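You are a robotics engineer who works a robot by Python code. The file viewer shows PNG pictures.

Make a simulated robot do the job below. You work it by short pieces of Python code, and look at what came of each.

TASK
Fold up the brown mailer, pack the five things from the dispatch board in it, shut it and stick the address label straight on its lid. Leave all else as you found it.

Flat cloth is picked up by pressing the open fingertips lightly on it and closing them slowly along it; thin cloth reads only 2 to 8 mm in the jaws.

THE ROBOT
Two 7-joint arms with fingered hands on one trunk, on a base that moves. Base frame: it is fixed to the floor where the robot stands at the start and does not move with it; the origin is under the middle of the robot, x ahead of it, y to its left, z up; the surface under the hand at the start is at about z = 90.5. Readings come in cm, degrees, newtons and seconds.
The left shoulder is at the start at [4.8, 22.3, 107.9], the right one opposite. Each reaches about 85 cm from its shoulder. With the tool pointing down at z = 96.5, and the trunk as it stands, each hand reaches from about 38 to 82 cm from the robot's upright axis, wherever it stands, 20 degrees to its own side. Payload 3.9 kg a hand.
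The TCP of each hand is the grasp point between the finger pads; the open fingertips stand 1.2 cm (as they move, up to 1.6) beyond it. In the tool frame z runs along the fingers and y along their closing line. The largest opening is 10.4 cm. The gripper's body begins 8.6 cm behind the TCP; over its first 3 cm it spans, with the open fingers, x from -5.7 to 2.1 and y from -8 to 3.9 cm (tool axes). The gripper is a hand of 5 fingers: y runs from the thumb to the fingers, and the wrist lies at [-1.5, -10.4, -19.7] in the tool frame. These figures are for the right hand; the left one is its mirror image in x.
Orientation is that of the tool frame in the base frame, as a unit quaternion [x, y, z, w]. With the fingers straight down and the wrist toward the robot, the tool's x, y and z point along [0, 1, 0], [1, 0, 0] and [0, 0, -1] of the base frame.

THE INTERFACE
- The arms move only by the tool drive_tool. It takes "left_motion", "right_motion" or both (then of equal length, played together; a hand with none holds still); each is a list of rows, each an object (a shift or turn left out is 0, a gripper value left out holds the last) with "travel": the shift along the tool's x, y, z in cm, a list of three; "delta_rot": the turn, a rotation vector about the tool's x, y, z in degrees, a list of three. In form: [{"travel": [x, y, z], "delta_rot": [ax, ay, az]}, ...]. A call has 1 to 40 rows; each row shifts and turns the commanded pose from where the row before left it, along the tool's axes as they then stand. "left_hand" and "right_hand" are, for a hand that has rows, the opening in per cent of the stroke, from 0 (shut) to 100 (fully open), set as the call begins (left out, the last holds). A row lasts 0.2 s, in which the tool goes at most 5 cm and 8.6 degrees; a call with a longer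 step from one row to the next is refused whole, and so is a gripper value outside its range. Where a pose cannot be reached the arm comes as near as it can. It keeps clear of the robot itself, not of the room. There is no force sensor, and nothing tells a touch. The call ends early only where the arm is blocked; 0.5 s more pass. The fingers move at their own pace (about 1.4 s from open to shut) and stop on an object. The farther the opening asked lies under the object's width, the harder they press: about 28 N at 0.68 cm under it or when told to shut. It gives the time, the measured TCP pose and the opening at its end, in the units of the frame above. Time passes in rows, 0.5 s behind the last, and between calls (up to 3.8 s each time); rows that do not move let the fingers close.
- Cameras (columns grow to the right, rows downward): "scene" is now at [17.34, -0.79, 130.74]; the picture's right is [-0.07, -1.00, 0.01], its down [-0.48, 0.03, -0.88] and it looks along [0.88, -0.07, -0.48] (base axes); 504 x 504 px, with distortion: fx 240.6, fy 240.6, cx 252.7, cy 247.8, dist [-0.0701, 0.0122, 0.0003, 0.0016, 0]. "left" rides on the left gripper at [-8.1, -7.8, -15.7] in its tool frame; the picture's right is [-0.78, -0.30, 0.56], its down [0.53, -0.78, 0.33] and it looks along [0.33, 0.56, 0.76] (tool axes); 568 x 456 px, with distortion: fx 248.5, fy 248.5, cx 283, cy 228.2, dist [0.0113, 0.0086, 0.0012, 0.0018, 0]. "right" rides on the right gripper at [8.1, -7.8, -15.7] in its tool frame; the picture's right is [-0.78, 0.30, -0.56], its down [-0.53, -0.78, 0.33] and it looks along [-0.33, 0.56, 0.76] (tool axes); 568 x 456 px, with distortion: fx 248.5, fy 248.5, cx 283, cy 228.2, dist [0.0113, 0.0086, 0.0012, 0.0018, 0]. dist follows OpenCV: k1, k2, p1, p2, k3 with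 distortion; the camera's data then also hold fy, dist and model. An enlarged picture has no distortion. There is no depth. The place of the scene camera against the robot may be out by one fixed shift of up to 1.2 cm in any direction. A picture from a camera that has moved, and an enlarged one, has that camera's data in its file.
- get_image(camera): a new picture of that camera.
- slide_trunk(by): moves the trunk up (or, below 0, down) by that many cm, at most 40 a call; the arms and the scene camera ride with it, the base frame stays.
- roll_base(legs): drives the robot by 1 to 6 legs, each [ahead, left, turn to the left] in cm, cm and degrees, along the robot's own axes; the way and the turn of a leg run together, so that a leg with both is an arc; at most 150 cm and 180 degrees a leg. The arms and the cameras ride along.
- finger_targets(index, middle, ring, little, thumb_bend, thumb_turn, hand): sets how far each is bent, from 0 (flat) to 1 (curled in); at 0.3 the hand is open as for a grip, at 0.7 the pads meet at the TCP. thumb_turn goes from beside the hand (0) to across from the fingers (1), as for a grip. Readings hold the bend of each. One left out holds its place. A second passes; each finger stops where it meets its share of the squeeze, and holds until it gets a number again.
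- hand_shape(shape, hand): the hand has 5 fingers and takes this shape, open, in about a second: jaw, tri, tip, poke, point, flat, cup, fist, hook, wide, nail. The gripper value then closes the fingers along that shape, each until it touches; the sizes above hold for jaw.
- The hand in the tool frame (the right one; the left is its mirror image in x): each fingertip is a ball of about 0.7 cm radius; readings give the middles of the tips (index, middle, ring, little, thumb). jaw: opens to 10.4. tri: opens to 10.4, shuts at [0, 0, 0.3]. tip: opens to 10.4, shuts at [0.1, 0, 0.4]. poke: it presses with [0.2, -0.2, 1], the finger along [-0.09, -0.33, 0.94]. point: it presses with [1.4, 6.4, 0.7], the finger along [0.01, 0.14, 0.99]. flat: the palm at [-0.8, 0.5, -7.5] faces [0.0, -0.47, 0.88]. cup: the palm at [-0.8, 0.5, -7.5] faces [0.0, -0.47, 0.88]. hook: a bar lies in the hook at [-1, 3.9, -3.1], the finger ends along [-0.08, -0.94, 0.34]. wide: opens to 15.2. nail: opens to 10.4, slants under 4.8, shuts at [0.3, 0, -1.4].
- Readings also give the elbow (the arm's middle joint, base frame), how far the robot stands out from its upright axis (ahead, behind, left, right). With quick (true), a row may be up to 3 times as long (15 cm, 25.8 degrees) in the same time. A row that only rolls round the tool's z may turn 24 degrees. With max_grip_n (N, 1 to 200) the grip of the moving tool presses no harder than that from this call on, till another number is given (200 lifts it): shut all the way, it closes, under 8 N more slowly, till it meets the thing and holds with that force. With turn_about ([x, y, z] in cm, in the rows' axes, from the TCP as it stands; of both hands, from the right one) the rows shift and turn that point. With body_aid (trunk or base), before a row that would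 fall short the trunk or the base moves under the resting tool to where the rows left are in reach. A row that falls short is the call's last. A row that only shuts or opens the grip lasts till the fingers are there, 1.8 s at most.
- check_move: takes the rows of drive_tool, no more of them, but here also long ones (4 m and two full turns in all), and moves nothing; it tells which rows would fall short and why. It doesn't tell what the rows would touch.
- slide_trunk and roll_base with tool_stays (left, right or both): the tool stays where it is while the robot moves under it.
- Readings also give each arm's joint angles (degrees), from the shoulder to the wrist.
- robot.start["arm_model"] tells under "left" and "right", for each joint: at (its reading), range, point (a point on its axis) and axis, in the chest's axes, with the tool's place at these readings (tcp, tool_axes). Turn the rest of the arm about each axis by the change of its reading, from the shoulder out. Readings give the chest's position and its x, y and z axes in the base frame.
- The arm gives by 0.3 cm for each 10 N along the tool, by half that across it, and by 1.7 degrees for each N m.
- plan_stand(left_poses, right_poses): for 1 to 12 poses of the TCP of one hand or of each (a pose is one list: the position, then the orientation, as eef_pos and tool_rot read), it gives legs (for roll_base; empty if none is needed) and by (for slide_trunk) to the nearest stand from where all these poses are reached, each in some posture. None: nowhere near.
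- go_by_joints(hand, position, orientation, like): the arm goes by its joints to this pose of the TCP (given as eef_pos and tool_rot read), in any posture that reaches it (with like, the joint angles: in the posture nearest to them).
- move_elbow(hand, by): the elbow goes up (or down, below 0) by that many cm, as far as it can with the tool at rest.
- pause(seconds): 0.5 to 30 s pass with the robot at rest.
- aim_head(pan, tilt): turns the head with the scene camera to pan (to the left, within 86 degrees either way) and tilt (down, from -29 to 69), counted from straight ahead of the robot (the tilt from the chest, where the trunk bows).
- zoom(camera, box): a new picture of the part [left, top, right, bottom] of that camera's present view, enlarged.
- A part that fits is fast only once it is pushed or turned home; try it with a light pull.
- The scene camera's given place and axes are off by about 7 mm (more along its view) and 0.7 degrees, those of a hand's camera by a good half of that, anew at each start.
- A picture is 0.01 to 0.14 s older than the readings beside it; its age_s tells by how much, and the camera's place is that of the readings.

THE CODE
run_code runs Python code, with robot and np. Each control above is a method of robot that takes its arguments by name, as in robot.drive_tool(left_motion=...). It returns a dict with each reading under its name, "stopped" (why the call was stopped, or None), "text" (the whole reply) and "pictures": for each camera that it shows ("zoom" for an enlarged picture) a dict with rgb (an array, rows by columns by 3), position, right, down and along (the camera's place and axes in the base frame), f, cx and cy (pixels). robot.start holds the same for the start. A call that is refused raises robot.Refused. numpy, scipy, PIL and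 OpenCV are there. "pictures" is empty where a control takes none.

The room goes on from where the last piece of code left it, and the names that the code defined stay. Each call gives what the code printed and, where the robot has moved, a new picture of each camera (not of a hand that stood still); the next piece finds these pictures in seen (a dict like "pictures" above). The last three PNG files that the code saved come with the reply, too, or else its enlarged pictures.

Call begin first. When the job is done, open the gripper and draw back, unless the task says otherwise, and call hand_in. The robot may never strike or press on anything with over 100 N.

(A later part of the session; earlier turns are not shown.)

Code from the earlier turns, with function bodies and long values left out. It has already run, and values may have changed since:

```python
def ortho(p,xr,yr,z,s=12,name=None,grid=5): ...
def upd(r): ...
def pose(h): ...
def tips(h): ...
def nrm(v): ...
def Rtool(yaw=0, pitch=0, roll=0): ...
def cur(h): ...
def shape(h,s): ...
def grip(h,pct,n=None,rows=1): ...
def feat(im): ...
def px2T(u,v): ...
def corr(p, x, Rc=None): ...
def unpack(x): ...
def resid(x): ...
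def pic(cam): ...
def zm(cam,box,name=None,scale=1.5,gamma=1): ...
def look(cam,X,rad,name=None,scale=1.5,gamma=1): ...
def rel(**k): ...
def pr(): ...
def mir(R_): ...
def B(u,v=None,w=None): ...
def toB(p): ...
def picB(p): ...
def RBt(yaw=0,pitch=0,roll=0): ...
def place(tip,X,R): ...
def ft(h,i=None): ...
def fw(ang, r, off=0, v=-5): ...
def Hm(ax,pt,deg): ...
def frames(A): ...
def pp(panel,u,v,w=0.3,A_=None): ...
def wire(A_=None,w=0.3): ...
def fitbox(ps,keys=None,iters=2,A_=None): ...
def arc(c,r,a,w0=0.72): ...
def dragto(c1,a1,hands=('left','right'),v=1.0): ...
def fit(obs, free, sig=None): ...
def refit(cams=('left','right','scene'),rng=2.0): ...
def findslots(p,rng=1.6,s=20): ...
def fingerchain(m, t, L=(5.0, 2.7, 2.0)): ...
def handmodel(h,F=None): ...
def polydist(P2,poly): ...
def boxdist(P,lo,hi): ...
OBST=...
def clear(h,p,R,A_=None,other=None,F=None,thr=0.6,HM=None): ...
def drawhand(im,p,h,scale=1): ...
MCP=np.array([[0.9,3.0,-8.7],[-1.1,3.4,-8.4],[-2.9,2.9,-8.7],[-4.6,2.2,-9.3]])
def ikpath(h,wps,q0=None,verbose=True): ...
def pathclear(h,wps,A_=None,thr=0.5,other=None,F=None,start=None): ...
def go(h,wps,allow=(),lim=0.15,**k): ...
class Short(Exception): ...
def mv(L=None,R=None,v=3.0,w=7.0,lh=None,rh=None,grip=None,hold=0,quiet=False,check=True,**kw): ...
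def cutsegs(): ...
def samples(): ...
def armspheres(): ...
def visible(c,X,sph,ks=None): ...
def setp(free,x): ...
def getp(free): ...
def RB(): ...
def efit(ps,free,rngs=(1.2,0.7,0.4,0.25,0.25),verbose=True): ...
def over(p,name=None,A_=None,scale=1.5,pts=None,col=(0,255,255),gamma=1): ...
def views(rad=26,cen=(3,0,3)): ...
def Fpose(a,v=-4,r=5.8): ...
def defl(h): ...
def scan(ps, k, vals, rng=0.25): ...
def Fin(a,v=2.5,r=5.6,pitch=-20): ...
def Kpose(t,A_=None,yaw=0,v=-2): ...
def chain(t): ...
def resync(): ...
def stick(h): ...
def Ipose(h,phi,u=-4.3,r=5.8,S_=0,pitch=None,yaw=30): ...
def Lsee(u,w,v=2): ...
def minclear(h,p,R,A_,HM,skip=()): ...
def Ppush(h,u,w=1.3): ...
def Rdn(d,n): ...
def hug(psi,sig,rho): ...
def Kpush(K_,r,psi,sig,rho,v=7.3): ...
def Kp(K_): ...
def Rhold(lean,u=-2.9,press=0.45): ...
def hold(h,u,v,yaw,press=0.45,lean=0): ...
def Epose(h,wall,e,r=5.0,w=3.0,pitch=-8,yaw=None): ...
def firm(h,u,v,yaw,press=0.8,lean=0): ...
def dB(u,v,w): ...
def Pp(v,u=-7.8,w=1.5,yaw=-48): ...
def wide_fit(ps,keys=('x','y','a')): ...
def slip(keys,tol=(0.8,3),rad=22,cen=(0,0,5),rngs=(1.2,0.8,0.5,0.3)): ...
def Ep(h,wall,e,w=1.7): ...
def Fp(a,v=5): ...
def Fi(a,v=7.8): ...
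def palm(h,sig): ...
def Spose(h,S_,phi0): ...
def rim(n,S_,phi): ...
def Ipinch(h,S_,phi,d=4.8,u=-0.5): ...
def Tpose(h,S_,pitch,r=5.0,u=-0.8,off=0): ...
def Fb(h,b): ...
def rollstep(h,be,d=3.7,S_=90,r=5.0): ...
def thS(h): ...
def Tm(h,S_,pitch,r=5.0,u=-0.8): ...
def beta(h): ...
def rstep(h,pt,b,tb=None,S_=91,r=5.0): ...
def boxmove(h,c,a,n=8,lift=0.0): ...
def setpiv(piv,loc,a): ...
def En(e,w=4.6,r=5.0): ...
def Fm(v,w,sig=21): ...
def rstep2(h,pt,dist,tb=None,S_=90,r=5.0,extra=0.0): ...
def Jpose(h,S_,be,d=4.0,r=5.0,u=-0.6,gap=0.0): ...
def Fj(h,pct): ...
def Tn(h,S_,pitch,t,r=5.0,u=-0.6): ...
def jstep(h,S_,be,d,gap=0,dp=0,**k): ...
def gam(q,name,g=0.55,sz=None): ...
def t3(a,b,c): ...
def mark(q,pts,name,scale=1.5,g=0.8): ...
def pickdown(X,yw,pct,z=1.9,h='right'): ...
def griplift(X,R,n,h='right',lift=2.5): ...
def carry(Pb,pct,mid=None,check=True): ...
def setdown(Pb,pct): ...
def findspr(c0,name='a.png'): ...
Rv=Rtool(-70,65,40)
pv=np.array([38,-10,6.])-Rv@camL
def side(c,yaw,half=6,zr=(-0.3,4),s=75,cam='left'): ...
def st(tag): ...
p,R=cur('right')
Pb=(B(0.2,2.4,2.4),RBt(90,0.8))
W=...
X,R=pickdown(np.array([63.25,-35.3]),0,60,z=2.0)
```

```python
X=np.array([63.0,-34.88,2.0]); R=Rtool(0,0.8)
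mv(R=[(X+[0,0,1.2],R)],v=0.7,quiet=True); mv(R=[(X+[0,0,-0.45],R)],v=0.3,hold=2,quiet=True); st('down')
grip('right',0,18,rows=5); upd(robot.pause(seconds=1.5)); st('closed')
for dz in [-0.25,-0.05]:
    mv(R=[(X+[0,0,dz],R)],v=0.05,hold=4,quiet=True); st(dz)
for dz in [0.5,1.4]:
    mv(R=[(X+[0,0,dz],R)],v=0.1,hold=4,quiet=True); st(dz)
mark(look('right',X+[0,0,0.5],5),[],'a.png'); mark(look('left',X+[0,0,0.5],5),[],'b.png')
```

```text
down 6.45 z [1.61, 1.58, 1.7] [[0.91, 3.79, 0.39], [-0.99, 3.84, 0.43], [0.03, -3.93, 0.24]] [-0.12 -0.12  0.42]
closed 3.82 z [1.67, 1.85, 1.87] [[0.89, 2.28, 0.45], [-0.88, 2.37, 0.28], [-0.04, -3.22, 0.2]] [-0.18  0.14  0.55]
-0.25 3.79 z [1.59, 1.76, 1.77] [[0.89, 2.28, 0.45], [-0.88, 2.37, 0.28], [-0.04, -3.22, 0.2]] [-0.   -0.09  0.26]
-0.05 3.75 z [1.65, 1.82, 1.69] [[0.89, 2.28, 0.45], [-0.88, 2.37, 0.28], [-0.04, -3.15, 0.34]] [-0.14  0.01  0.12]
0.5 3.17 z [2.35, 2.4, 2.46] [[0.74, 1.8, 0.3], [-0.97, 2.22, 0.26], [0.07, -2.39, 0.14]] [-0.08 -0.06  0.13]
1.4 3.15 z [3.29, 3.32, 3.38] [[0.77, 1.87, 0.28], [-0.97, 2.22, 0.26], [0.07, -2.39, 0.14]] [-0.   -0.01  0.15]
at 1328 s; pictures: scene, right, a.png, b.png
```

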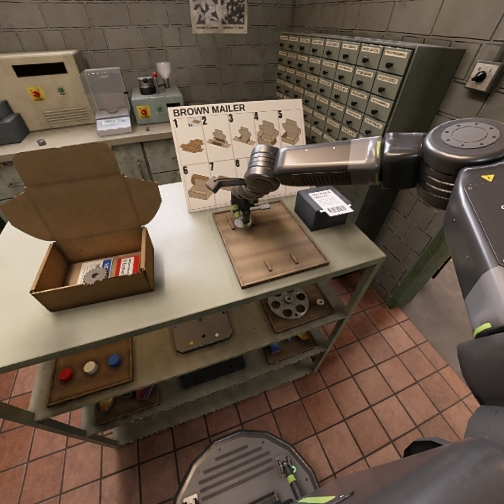

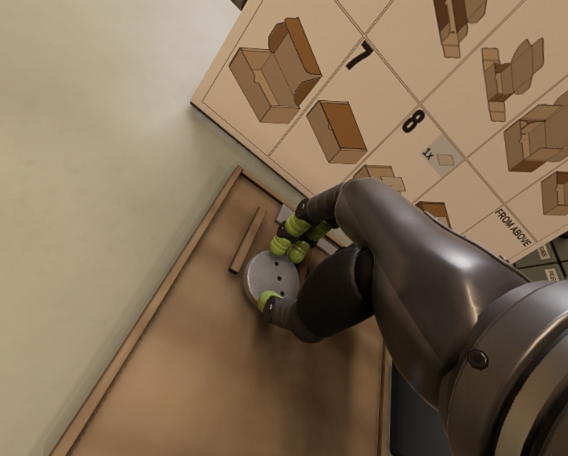

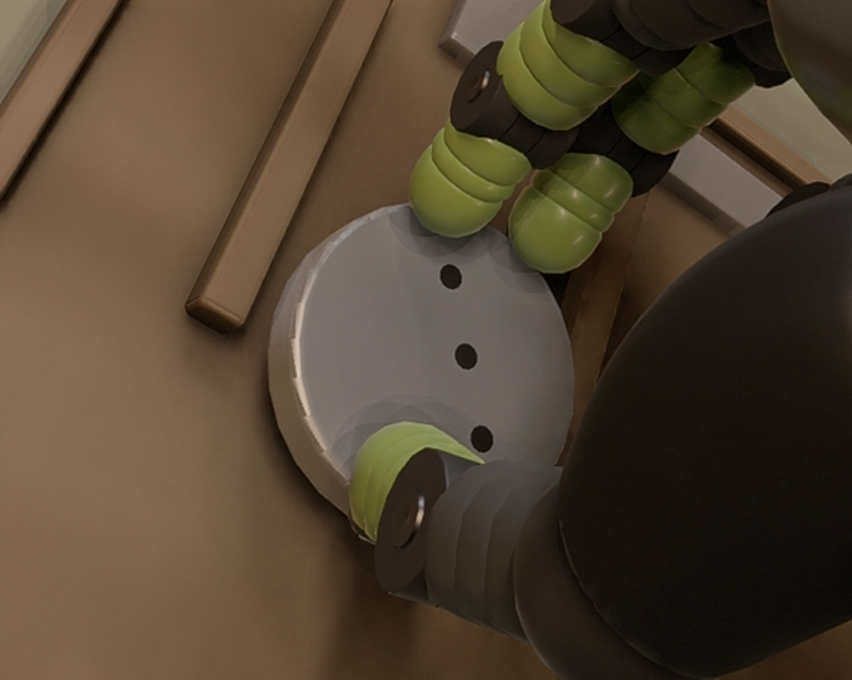

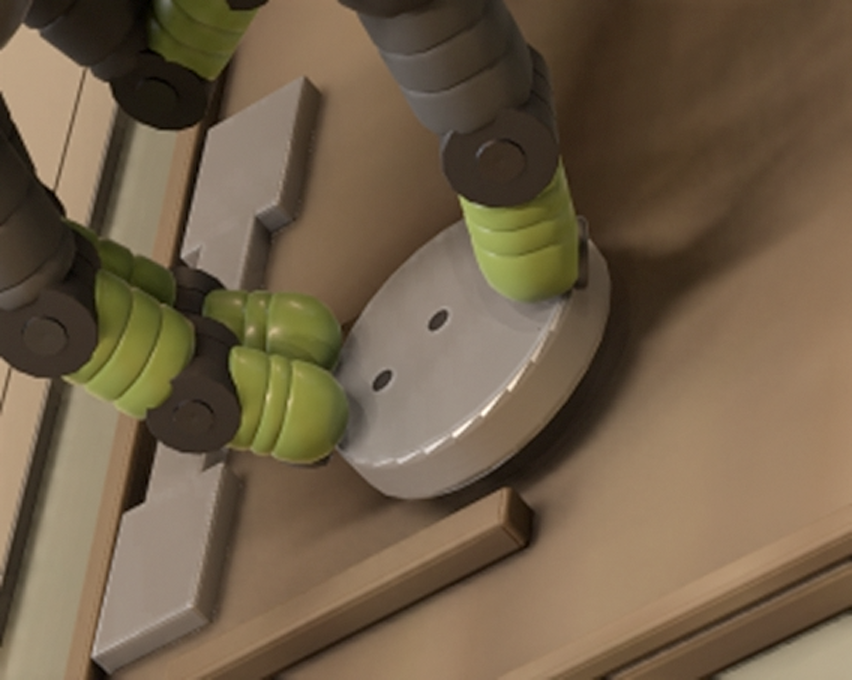

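```python
p,R=cur('right'); mv(R=[(p+[-6,0,0.3],R)],v=1.0,quiet=True); p,R=cur('right'); st('moved')
mv(R=[(p+[0,3,0],R),(p,R),(p+[0,0,1.5],R),(p,R)],v=2.0,hold=2,quiet=True); st('shaken'); upd(robot.pause(seconds=4)); st('wait')
mark(look('left',p-[0,0,1],5),[],'b.png')
```

```text
moved 3.15 z [3.55, 3.58, 3.64] [[0.77, 1.87, 0.28], [-0.97, 2.22, 0.26], [0.07, -2.39, 0.14]] [-0.12 -0.07  0.11]
shaken 3.15 z [3.53, 3.56, 3.62] [[0.77, 1.87, 0.28], [-0.97, 2.22, 0.26], [0.07, -2.39, 0.14]] [-0.18 -0.16  0.09]
wait 3.15 z [3.54, 3.57, 3.63] [[0.77, 1.87, 0.28], [-0.97, 2.22, 0.26], [0.07, -2.39, 0.14]] [-0.21 -0.14  0.1 ]
at 1336 s; pictures: scene, right, b.png
```

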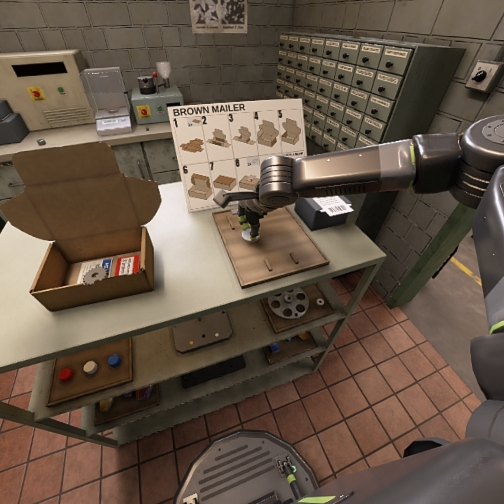

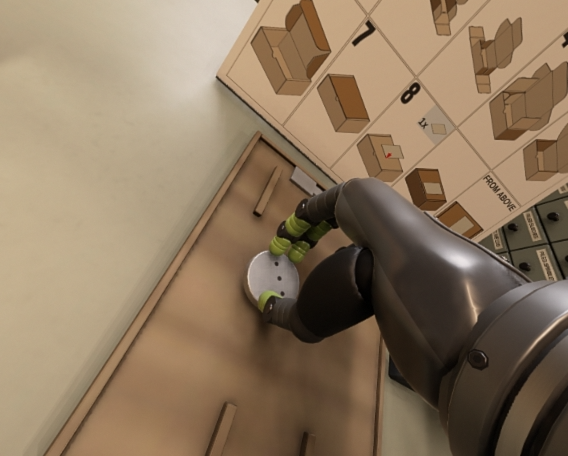

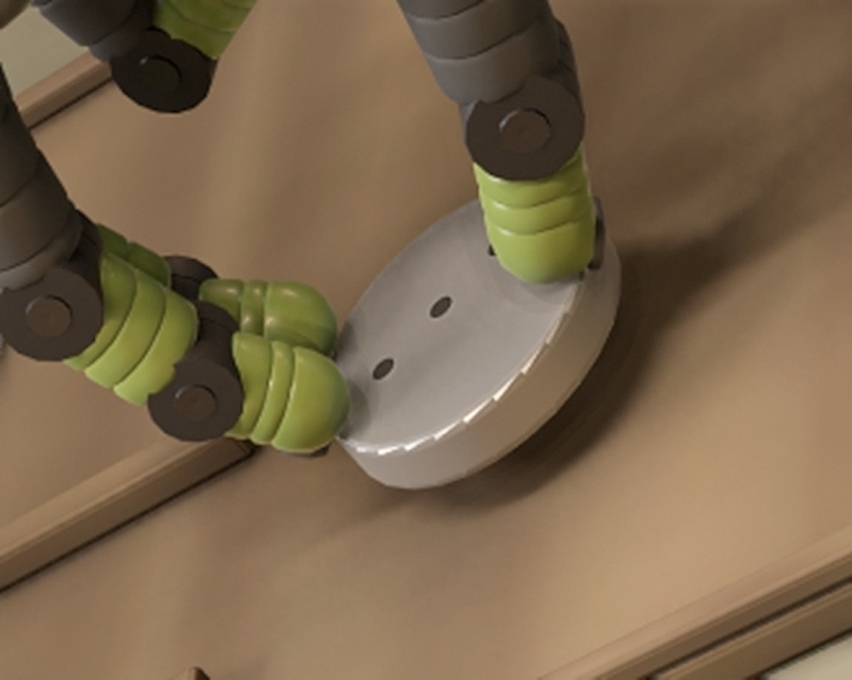

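```python
Pb=(B(0.4,-4.4,3.45),RBt(90,0.8))
W=[(np.array([55,-30,4.2]),Rtool(25,0.8)),(np.array([55,-19,5.0]),Rtool(55,0.8)),(np.array([55,-17.5,10.9]),Rtool(70,0.8)),(np.r_[Pb[0][:2],10.9],Pb[1])]
go('right',W,v=1.3,w=4,allow=('table','tray')); st('over box')
setdown(Pb,52)
```

```text
right at [56.41 -3.17 10.99] err [-0.01  0.09  0.09] rerr 0.5 w 3.15 q [100   0 -92  49 121 -64 -42]
over box 3.15 z [10.73, 10.75, 10.83] [[0.77, 1.87, 0.28], [-0.97, 2.22, 0.26], [0.07, -2.39, 0.14]] [-0.01  0.09  0.09]
right at [56.46 -3.11  3.53] err [0.05 0.16 0.01] rerr 0.6 w 3.15 q [ 93   0 -94  50 118 -58 -45]
3.15 [[-0.3, -2.4, 3.2], [1.4, -2.0, 3.2], [3.0, -4.7, 9.9], [4.2, -4.9, 10.5], [0.3, -6.6, 3.3]]
right at [53.54 -9.81 14.18] err [-0.08 -0.1   0.11] rerr 0.3 w 5.39 q [106  15 -96  73 117 -57 -23]
fit {'x': 56.3, 'y': 1.15, 'a': -3.5} med res 0.04 n {}
at 1349 s; pictures: scene, right, a.png, b.png
```

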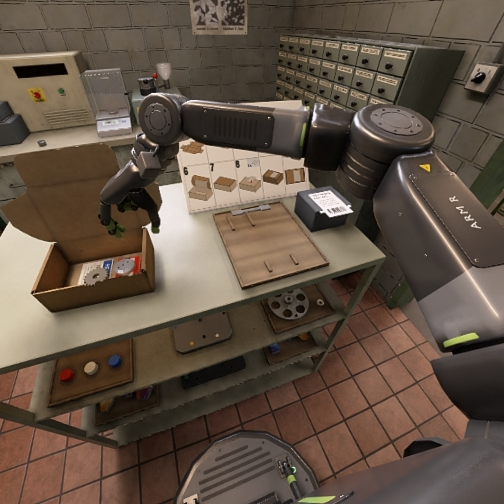

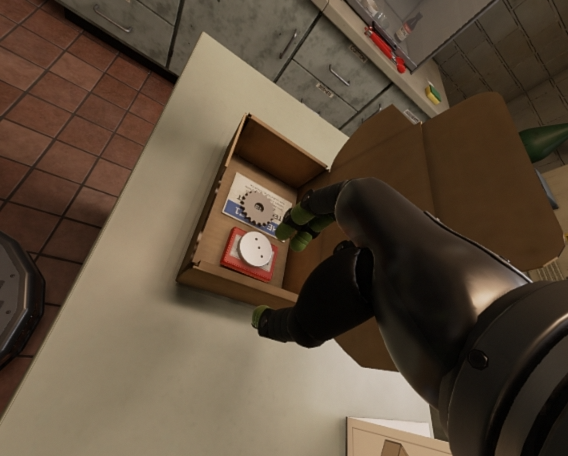

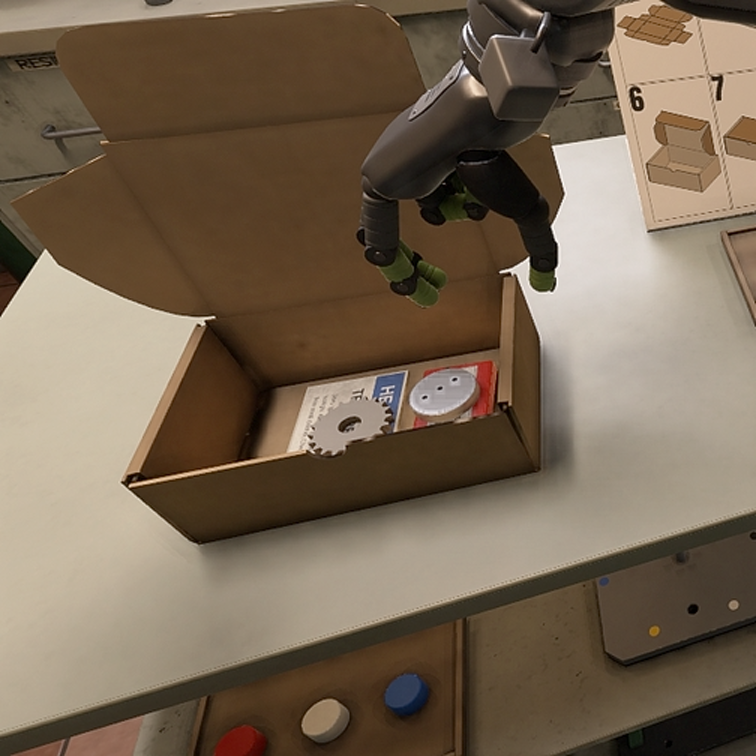

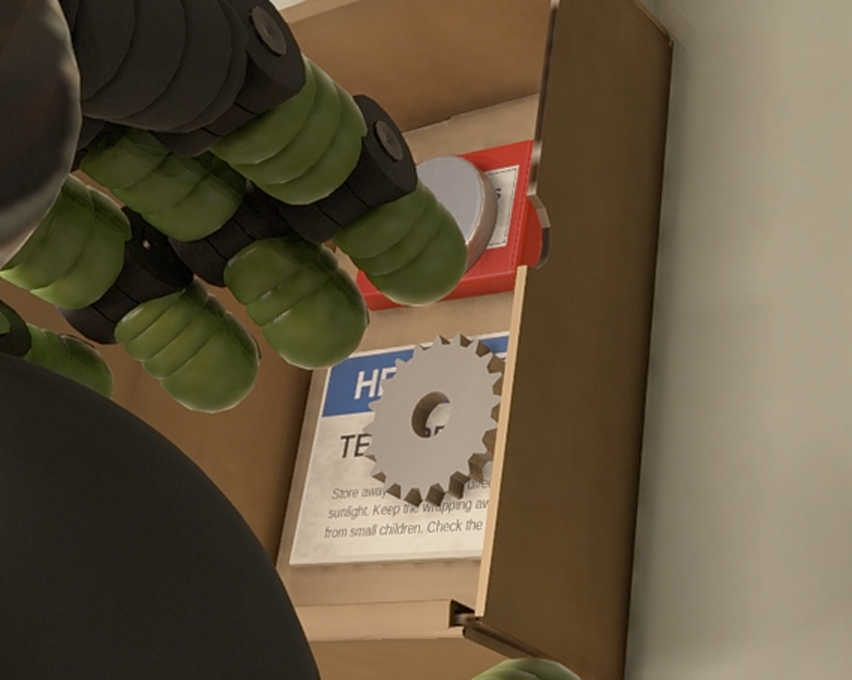

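```python
go('right',[(np.array([55,-26,14.]),Rtool(30))],v=3)
shape('right','nail'); grip('right',25); 
Rv=Rtool(-35,-15); camR=np.array([8.1,-7.8,-15.7]); pv=np.array([66,-39,27.])-Rv@camR; print(pv,clear('right',pv,Rv,thr=3))
pv=np.array([63.5,-47,9.]); Rv=Rtool(-20,-8); print(clear('right',pv,Rv,thr=3),pv+Rv@camR)
go('right',[(pv+[0,3,4],Rv),(pv,Rv)],v=3); upd(robot.pause(seconds=0.5))
q1=look('right',[69.5,-39.5,1.1],8.5); ortho(q1,(65,73),(-51,-28),1.15,s=55,name='a.png',grid=1)
q2=look('left',[69.5,-39.5,1.1],8); mark(q2,[],'b.png')
```

```text
right at [ 54.77 -26.03  14.19] err [-0.23 -0.03  0.19] rerr 0.3 w 5.38 q [ 123   36 -117   98   94  -46   33]
[ 64.2  -47.63   9.82] {}
{} [ 61.07 -37.49  25.63]
right at [ 63.38 -47.03   9.  ] err [-0.12 -0.03  0.  ] rerr 0.1 w 2.67 q [ 116   38 -123   72   90  -60   54]
at 1358 s; pictures: scene, right, a.png, b.png
```

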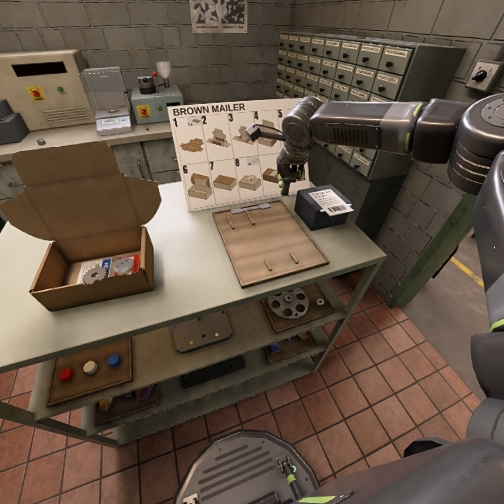

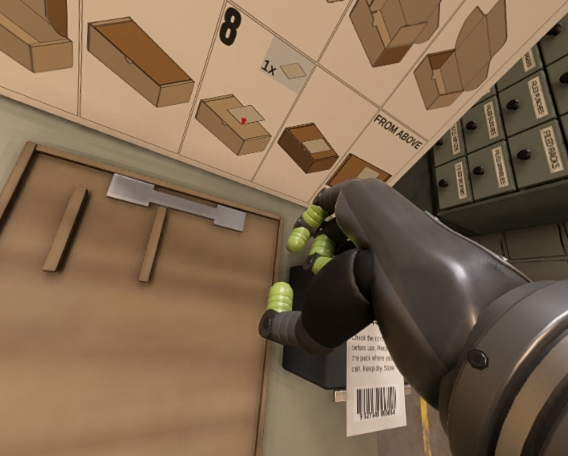

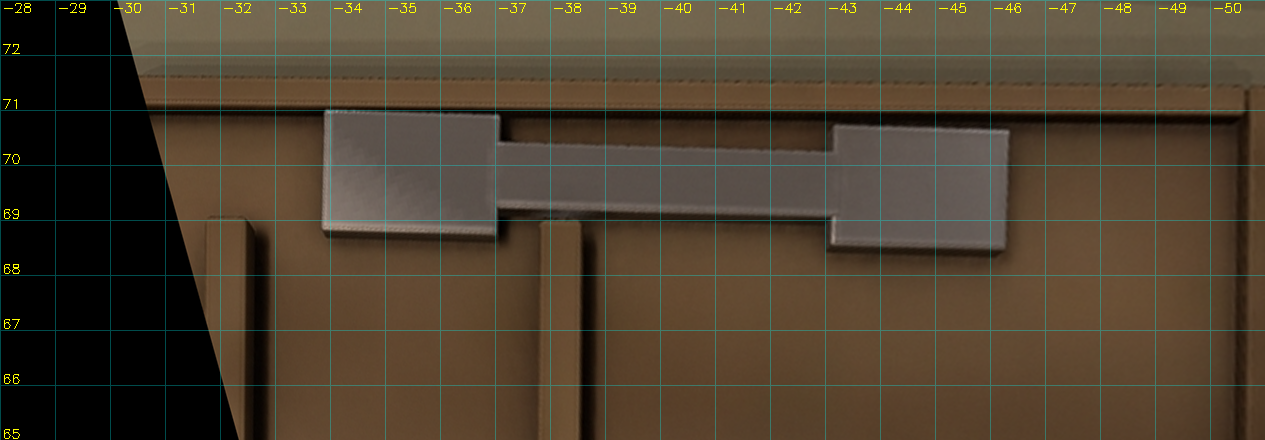

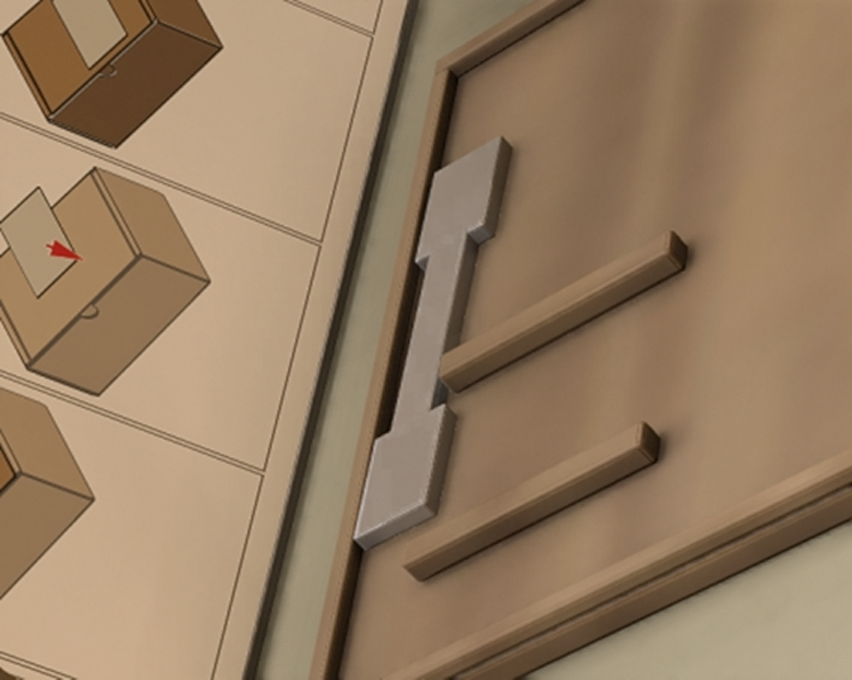

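```python
c1,e1=t3(None,(772,184),(176,878)); c2,e2=t3((853,200),None,(376,192)); c3,e3=t3(None,(1105,353),(22,428)); print(c1,e1,c2,e2,c3,e3)
nC=nrm(np.cross(c2-c1,c3-c1)); nC=nC*np.sign(-nC[0]); print(nC)
def cardclear(p,R,h='right'):
    P,Rr,N=handmodel(h); d=((p+P@R.T)-c1)@nC-Rr; i=d.argmin(); return round(float(d[i]),2),N[i],(p+P@R.T)[i].round(1)
print(ft('right'))
for pt in [0,5,10]: print(pt,cardclear(np.array([69.3,-40.5,0.3]),Rtool(-3,pt)))
mark(look('left',pose('right')[0]+[1,0,3],6),[pose('right')[0]+pose('right')[1]@x for x in fingerchain(MCP[0],ft('right',0),(5.0,2.7,2.0))],'b.png')
```

```text
[ 75.49 -21.37  -0.05] [0.24, 0.24] [ 73.49 -63.21   0.28] [0.04, 0.04] [ 80.71 -39.42  11.26] [0.17, 0.17]
[-0.88  0.05  0.48]
[[ 0.31  1.94 -1.36]
 [-0.85 -0.43 -4.73]
 [-2.5  -0.72 -5.51]
 [-3.54 -0.81 -6.12]
 [ 0.2  -2.14 -1.47]]
0 (1.31, np.str_('f0'), array([ 74.5, -40.2,   4.5]))
5 (1.83, np.str_('f0'), array([ 73. , -40.3,   2.6]))
10 (2.16, np.str_('f0'), array([ 72.8, -40.3,   2.9]))
at 1358 s; pictures: b.png
```

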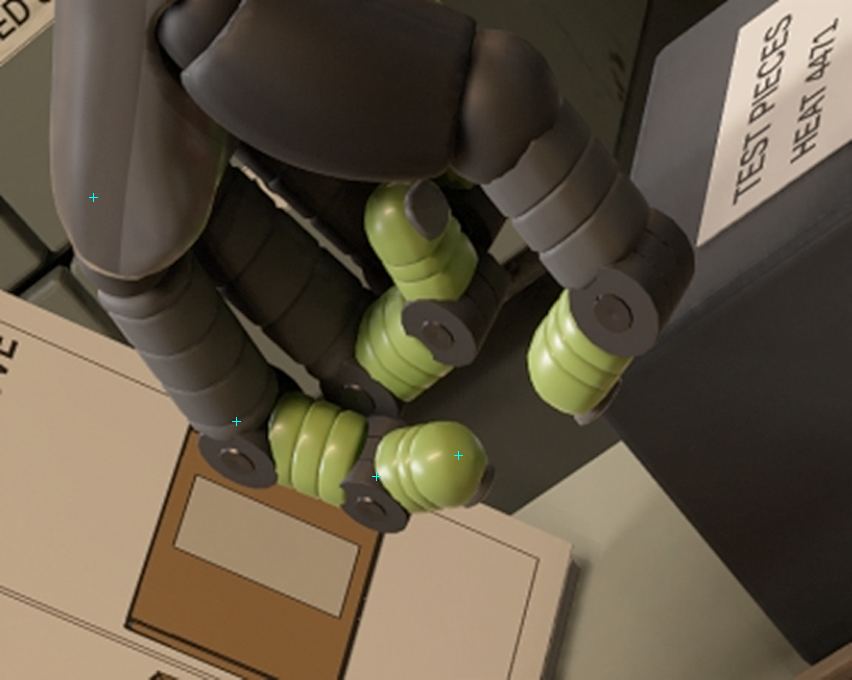

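```python
OBST['card']=([76.5,-63.5,0],[95,-21.3,28])
X=np.array([69.15,-40.7,0.3]); R=Rtool(-2,4)
mv(R=[(X+[-1,0,7],R),(X+[0,0,1.2],R)],v=1.5,hold=2); print(tips('right')[[0,4]].round(2).tolist(),cardclear(*pose('right')))
c=np.array([69.7,-40.4,1.5]); mark(look('right',c,4),[],'a.png'); mark(look('left',c,4),[],'b.png')
```

```text
right at [ 69.   -40.78   1.63] err [-0.15 -0.08  0.13] rerr 0.3 w 2.67 q [ 105   32 -123   68   78  -38   51]
[[70.85, -40.54, 3.11], [66.77, -40.5, 2.96]] (2.62, np.str_('f0'), array([ 73.9, -40.4,   6.2]))
at 1360 s; pictures: scene, right, a.png, b.png
```

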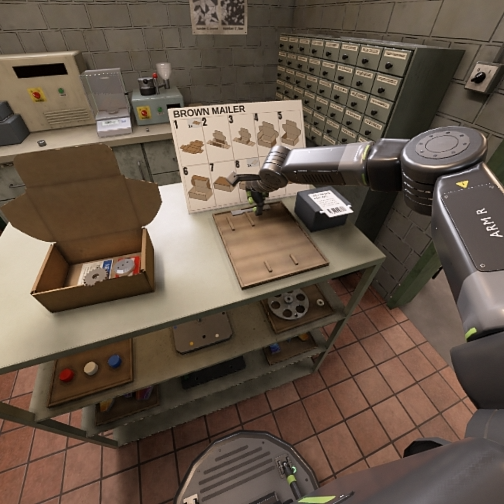

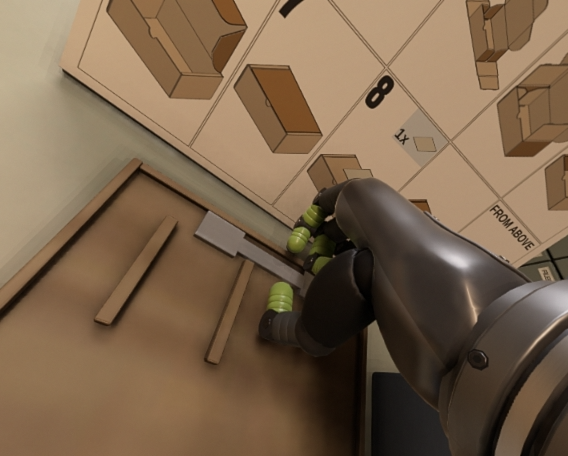

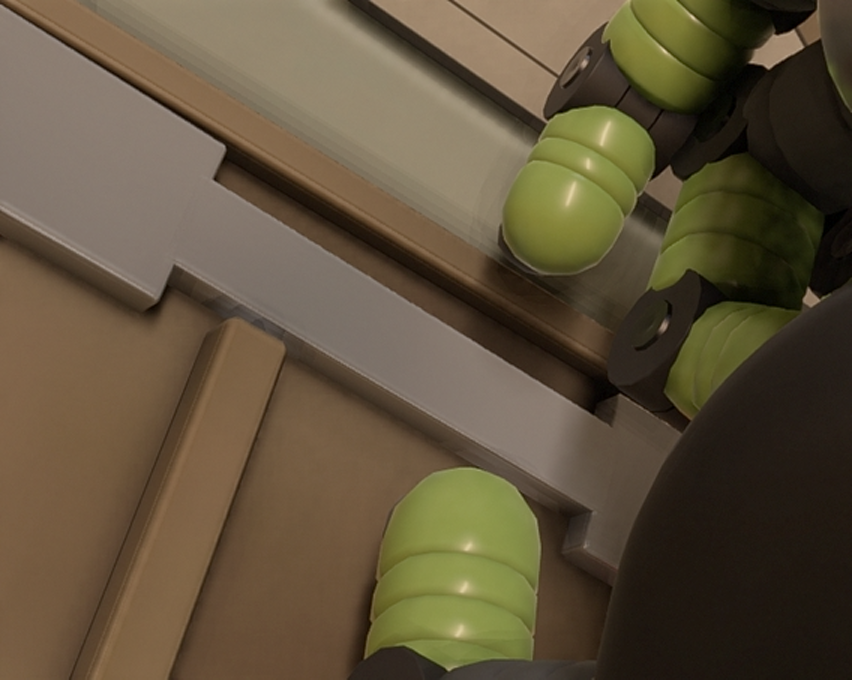

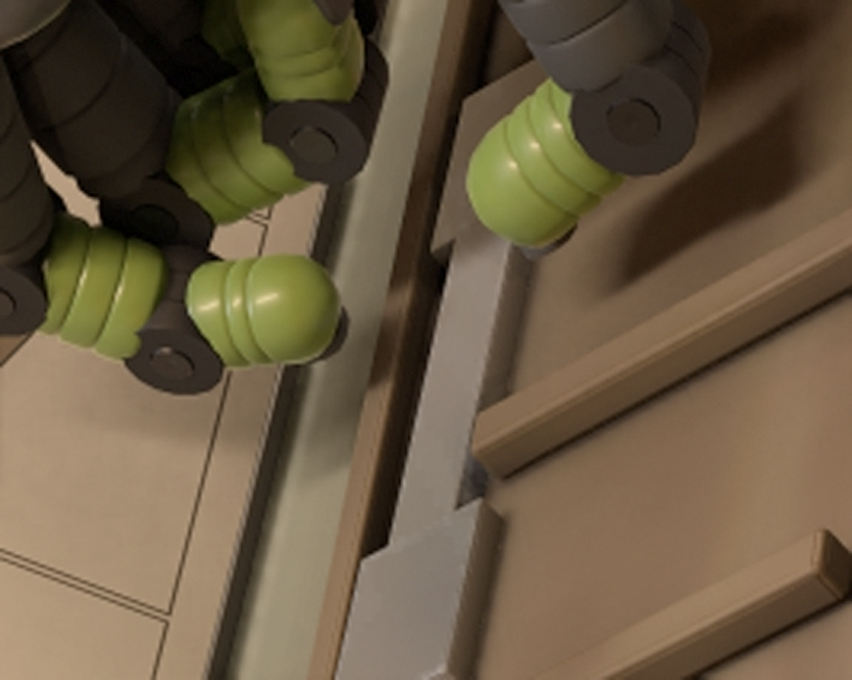

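```python
X=np.array([69.45,-40.7,0.15])
mv(R=[(X+[0,0,1.2],R),(X,R)],v=0.3,hold=2,quiet=True); st('down'); print(tips('right')[[0,4]].round(2).tolist()); mark(look('left',c,4),[],'a.png')
mv(R=[(X+[-0.9,0,-0.1],R)],v=0.15,hold=2,quiet=True); st('pulled'); print(tips('right')[[0,4]].round(2).tolist())
mark(look('left',c,4),[],'b.png'); mark(look('right',c,5),[],'c.png')
```

```text
down 2.66 z [2.02, 5.17, 1.8] [[0.18, 1.96, -1.41], [-0.85, -0.43, -4.73], [0.2, -2.14, -1.47]] [-0.06  0.01  0.33]
[[71.26, -40.59, 2.02], [67.16, -40.41, 1.8]]
pulled 2.65 z [1.91, 5.0, 1.62] [[0.2, 2.09, -1.43], [-0.85, -0.43, -4.73], [0.2, -2.14, -1.47]] [-0.15 -0.03  0.27]
[[70.38, -40.61, 1.91], [66.16, -40.45, 1.62]]
at 1364 s; pictures: scene, right, a.png, b.png, c.png
```

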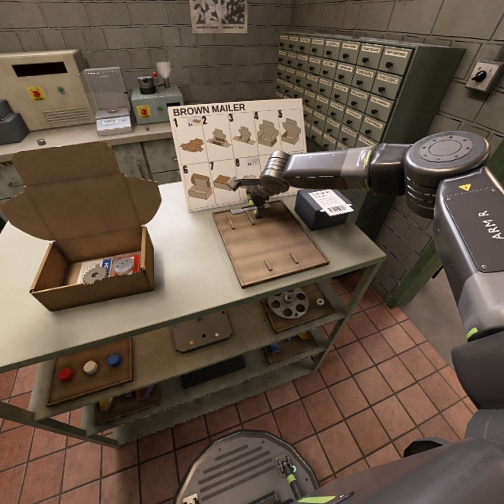

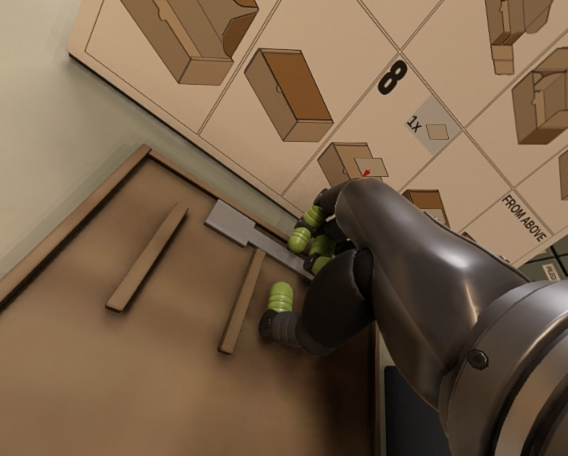

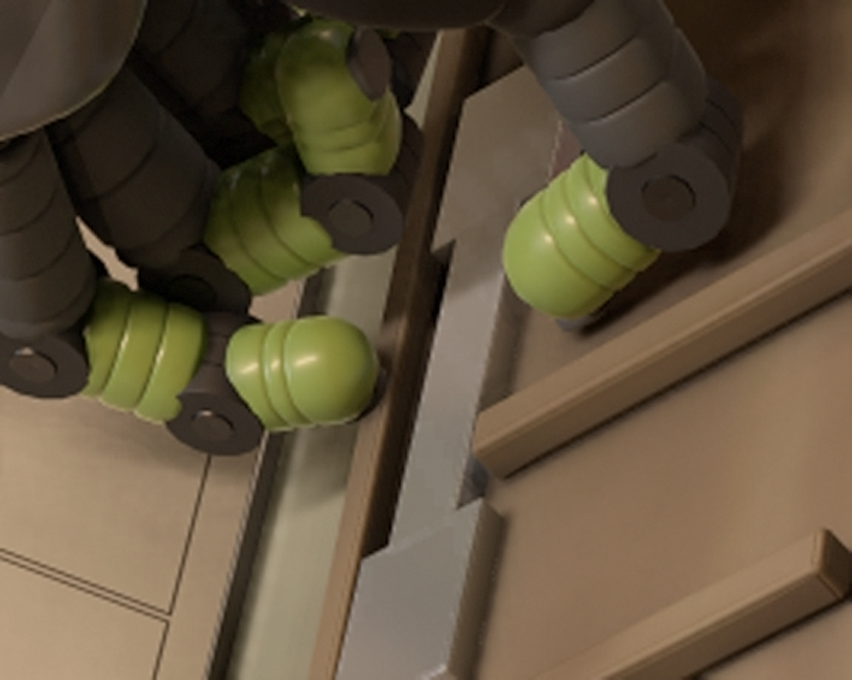

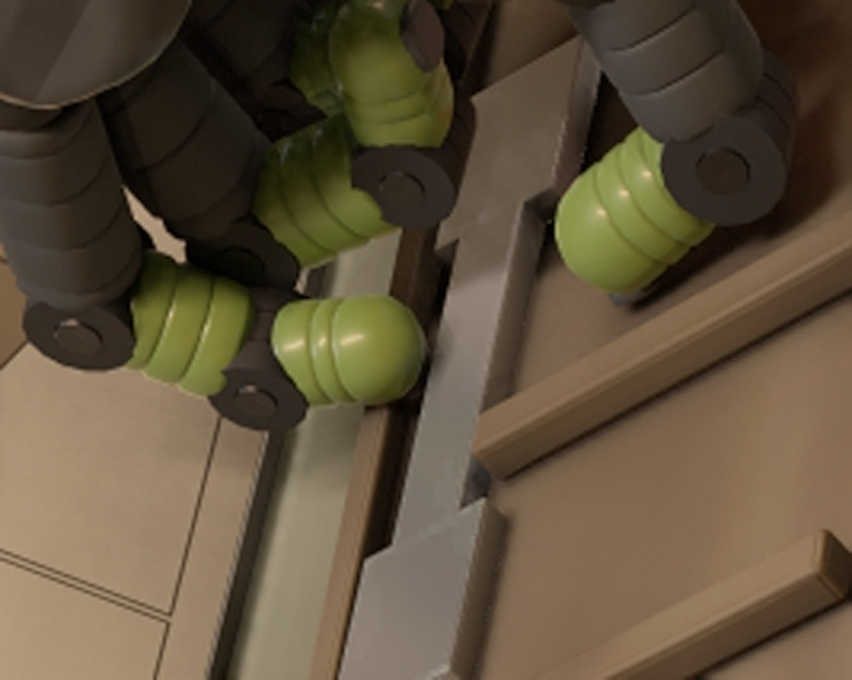

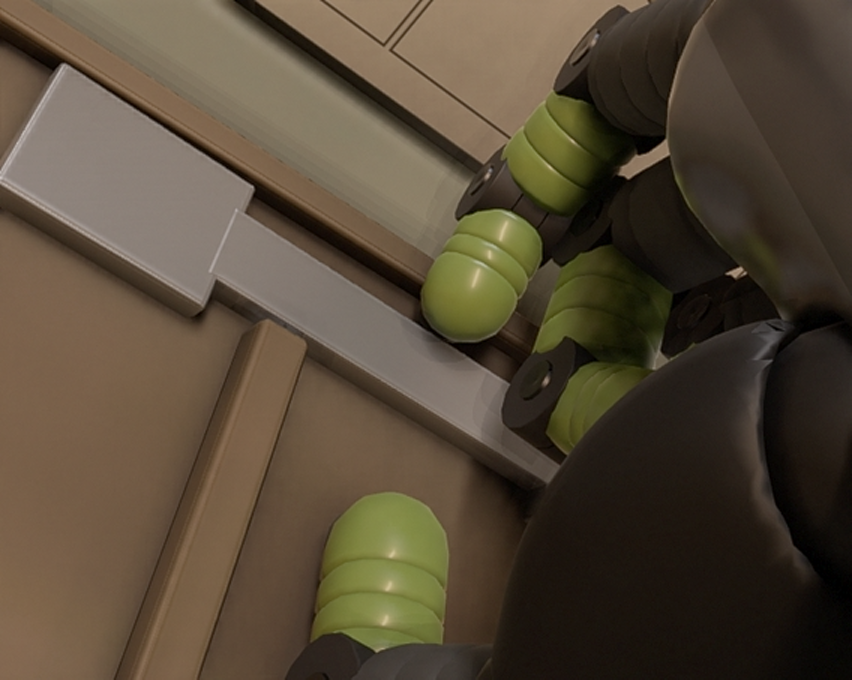

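```python
mv(R=[(np.array([69.05,-40.7,0.05]),R)],rh=13,grip=8,v=0.2,hold=3,quiet=True); st('13'); print(tips('right')[[0,4]].round(2).tolist())
mv(R=[(np.array([69.35,-40.7,0.05]),R)],rh=0,grip=8,v=0.2,hold=8,quiet=True); st('0'); print(tips('right')[[0,4]].round(2).tolist()); mark(look('left',c,4),[],'a.png')
X=np.array([69.35,-40.7,0.05])
for dz in [0.4,0.8,1.6]:
    mv(R=[(X+[0,0,dz],R)],v=0.1,hold=3,quiet=True); st(dz)
mark(look('left',c+[0,0,1],7),[],'b.png'); mark(look('right',c+[0,0,1],6),[],'c.png')
```

```text
13 1.55 z [1.89, 5.82, 1.79] [[0.27, 1.47, -1.49], [-0.87, -0.24, -5.55], [0.26, -1.26, -1.58]] [-0.2  -0.13  0.25]
[[70.22, -40.62, 1.89], [67.49, -40.52, 1.79]]
0 1.23 z [1.91, 5.47, 1.67] [[0.35, 1.28, -1.61], [-0.84, -0.33, -5.3], [0.35, -1.14, -1.55]] [-0.11 -0.09  0.16]
[[70.41, -40.49, 1.91], [68.0, -40.39, 1.67]]
0.4 0.02 z [2.1, 5.52, 2.2] [[0.34, 0.46, -1.4], [-0.78, -0.38, -4.89], [0.19, -0.54, -1.57]] [-0.14  0.19  0.22]
0.8 0.02 z [2.4, 6.78, 2.5] [[0.34, 0.46, -1.4], [-0.79, -0.27, -5.85], [0.19, -0.54, -1.57]] [-0.17  0.02  0.12]
1.6 0.02 z [3.15, 7.54, 3.25] [[0.34, 0.46, -1.4], [-0.79, -0.27, -5.85], [0.19, -0.54, -1.57]] [-0.06 -0.05  0.07]
at 1374 s; pictures: scene, right, a.png, b.png, c.png
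```

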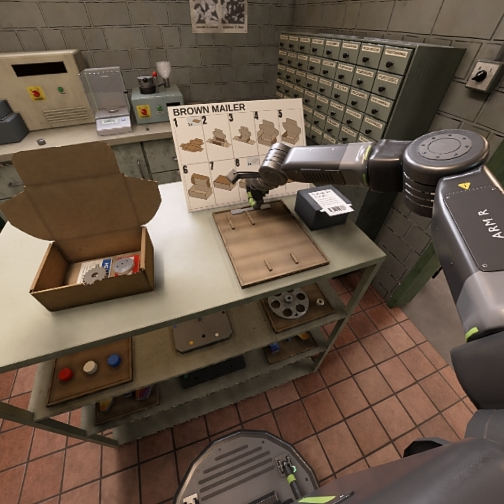

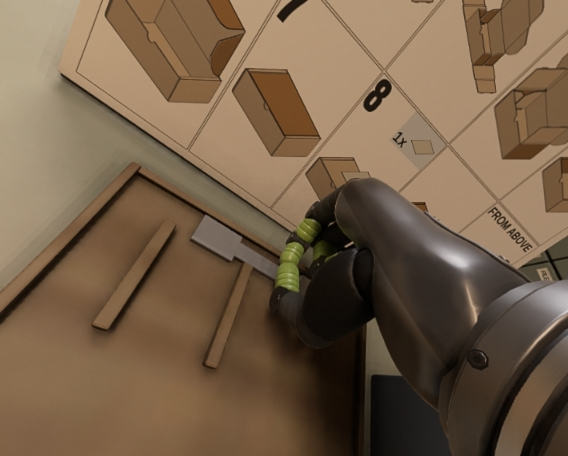

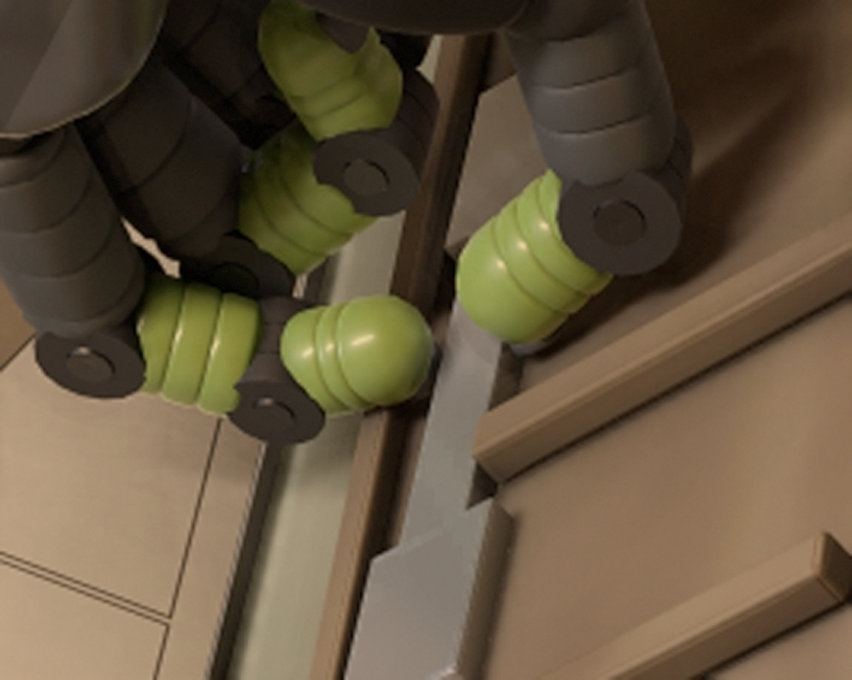

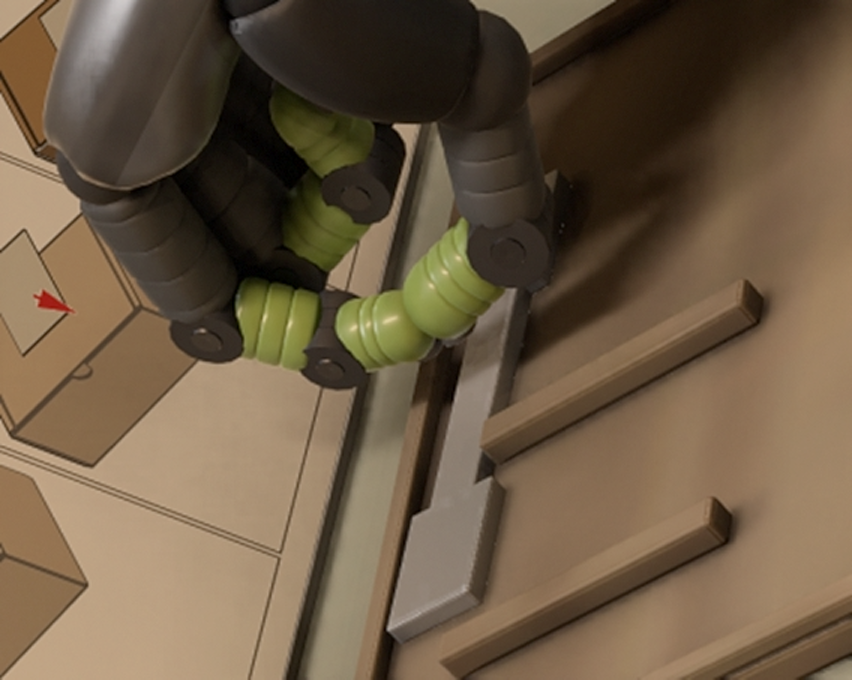

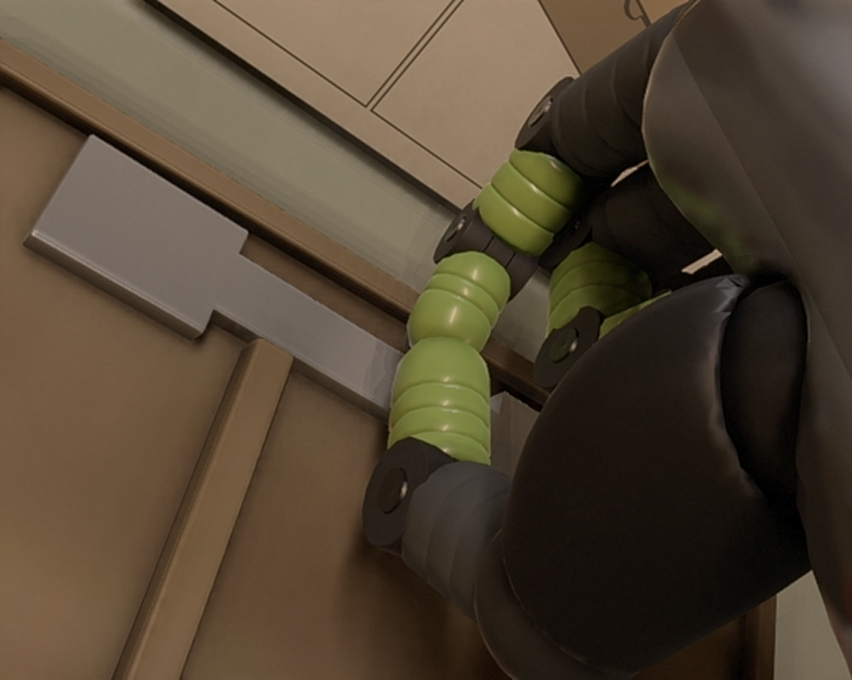

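```python
mv(R=[(X+[-1,0,4],R),(pv,Rv)],v=2,quiet=True); grip('right',34,200); shape('right','tri'); grip('right',34); upd(robot.pause(seconds=1.5)); print(ft('right'))
q1=look('right',[69.5,-40.5,1.1],8.5); ortho(q1,(65,73),(-51,-30),1.15,s=55,name='a.png',grid=1)
```

```text
[[ 0.8   2.48  0.41]
 [-0.9   2.48  0.42]
 [-2.53 -0.7  -5.44]
 [-3.65 -0.78 -6.27]
 [ 0.   -2.56  0.39]]
at 1382 s; pictures: scene, right, a.png
```

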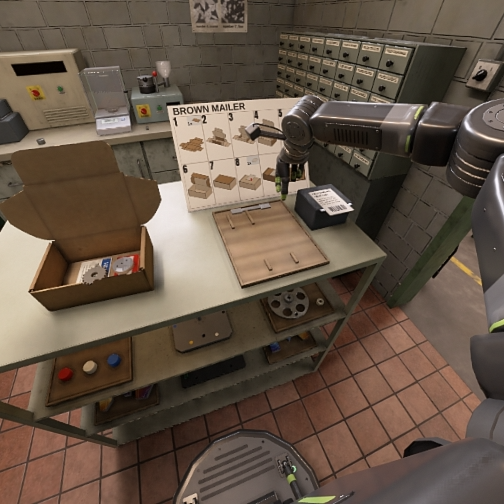

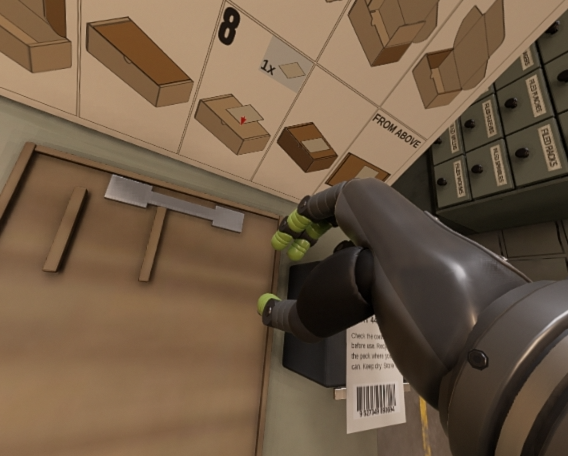

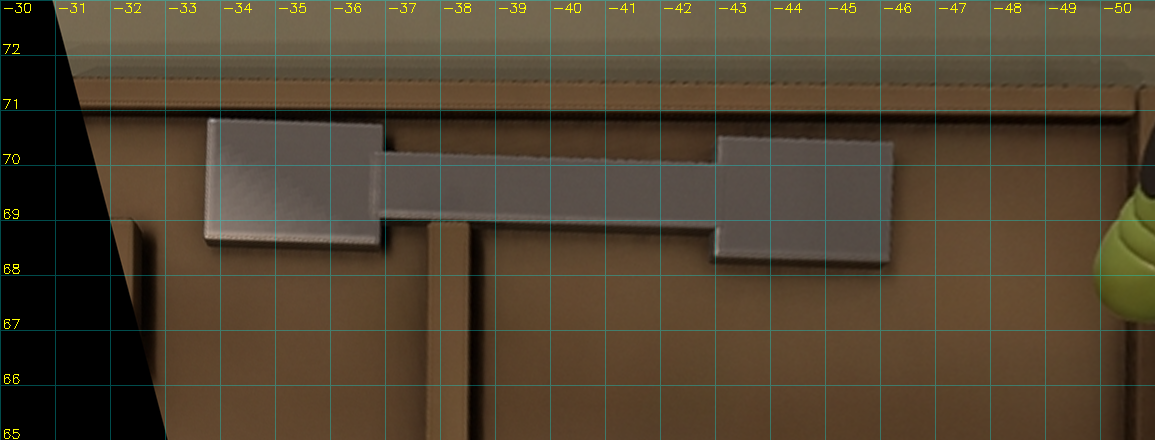

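```python
grip('right',19); upd(robot.pause(seconds=0.5)); print(ft('right')[[0,1,4]])
R=Rtool(-3.5,3); F=ft('right'); X=place(F[:2].mean(0),[70.5,-44.6,1.88],R)[0]; print(X,cardclear(X,R),clear('right',X,R,thr=1.5))
mv(R=[(X+[-0.5,0,5],R),(X+[0,0,1],R)],v=1.5,quiet=True); mv(R=[(X+[0,0,-0.25],R)],v=0.25,hold=2,quiet=True); st('down'); print(tips('right')[[0,1,4]].round(2).tolist())
c=np.array([69.4,-44,1.5]); mark(look('left',c,4),[],'a.png')
mv(R=[(X+[-0.65,0,-0.25],R)],v=0.12,hold=2,quiet=True); st('pulled'); print(tips('right')[[0,1,4]].round(2).tolist())
mark(look('left',c,4),[],'b.png'); mark(look('right',c+[0,3,0],7),[],'c.png')
```

```text
[[ 0.87  1.56  0.42]
 [-0.89  1.69  0.45]
 [-0.02 -1.74  0.3 ]]
[ 68.86 -44.49   2.23] (2.99, np.str_('f1'), array([ 71.8, -45.6,   3.4])) {'table:t0': 1.1, 'table:t1': 1.1, 'table:t4': 1.0, 'tray:t0': 0.6, 'tray:t1': 0.5, 'tray:t4': 0.4}
down 1.89 z [1.92, 1.89, 1.86] [[0.87, 1.56, 0.42], [-0.89, 1.69, 0.45], [-0.02, -1.74, 0.3]] [-0.04  0.07  0.27]
[[70.46, -43.66, 1.92], [70.46, -45.43, 1.89], [67.1, -44.32, 1.86]]
pulled 1.95 z [2.0, 2.01, 1.89] [[0.83, 1.74, 0.42], [-0.92, 1.8, 0.41], [0.04, -1.78, 0.33]] [-0.02 -0.12  0.34]
[[70.0, -43.9, 2.0], [69.94, -45.65, 2.01], [66.43, -44.44, 1.89]]
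at 1390 s; pictures: scene, right, a.png, b.png, c.png
```

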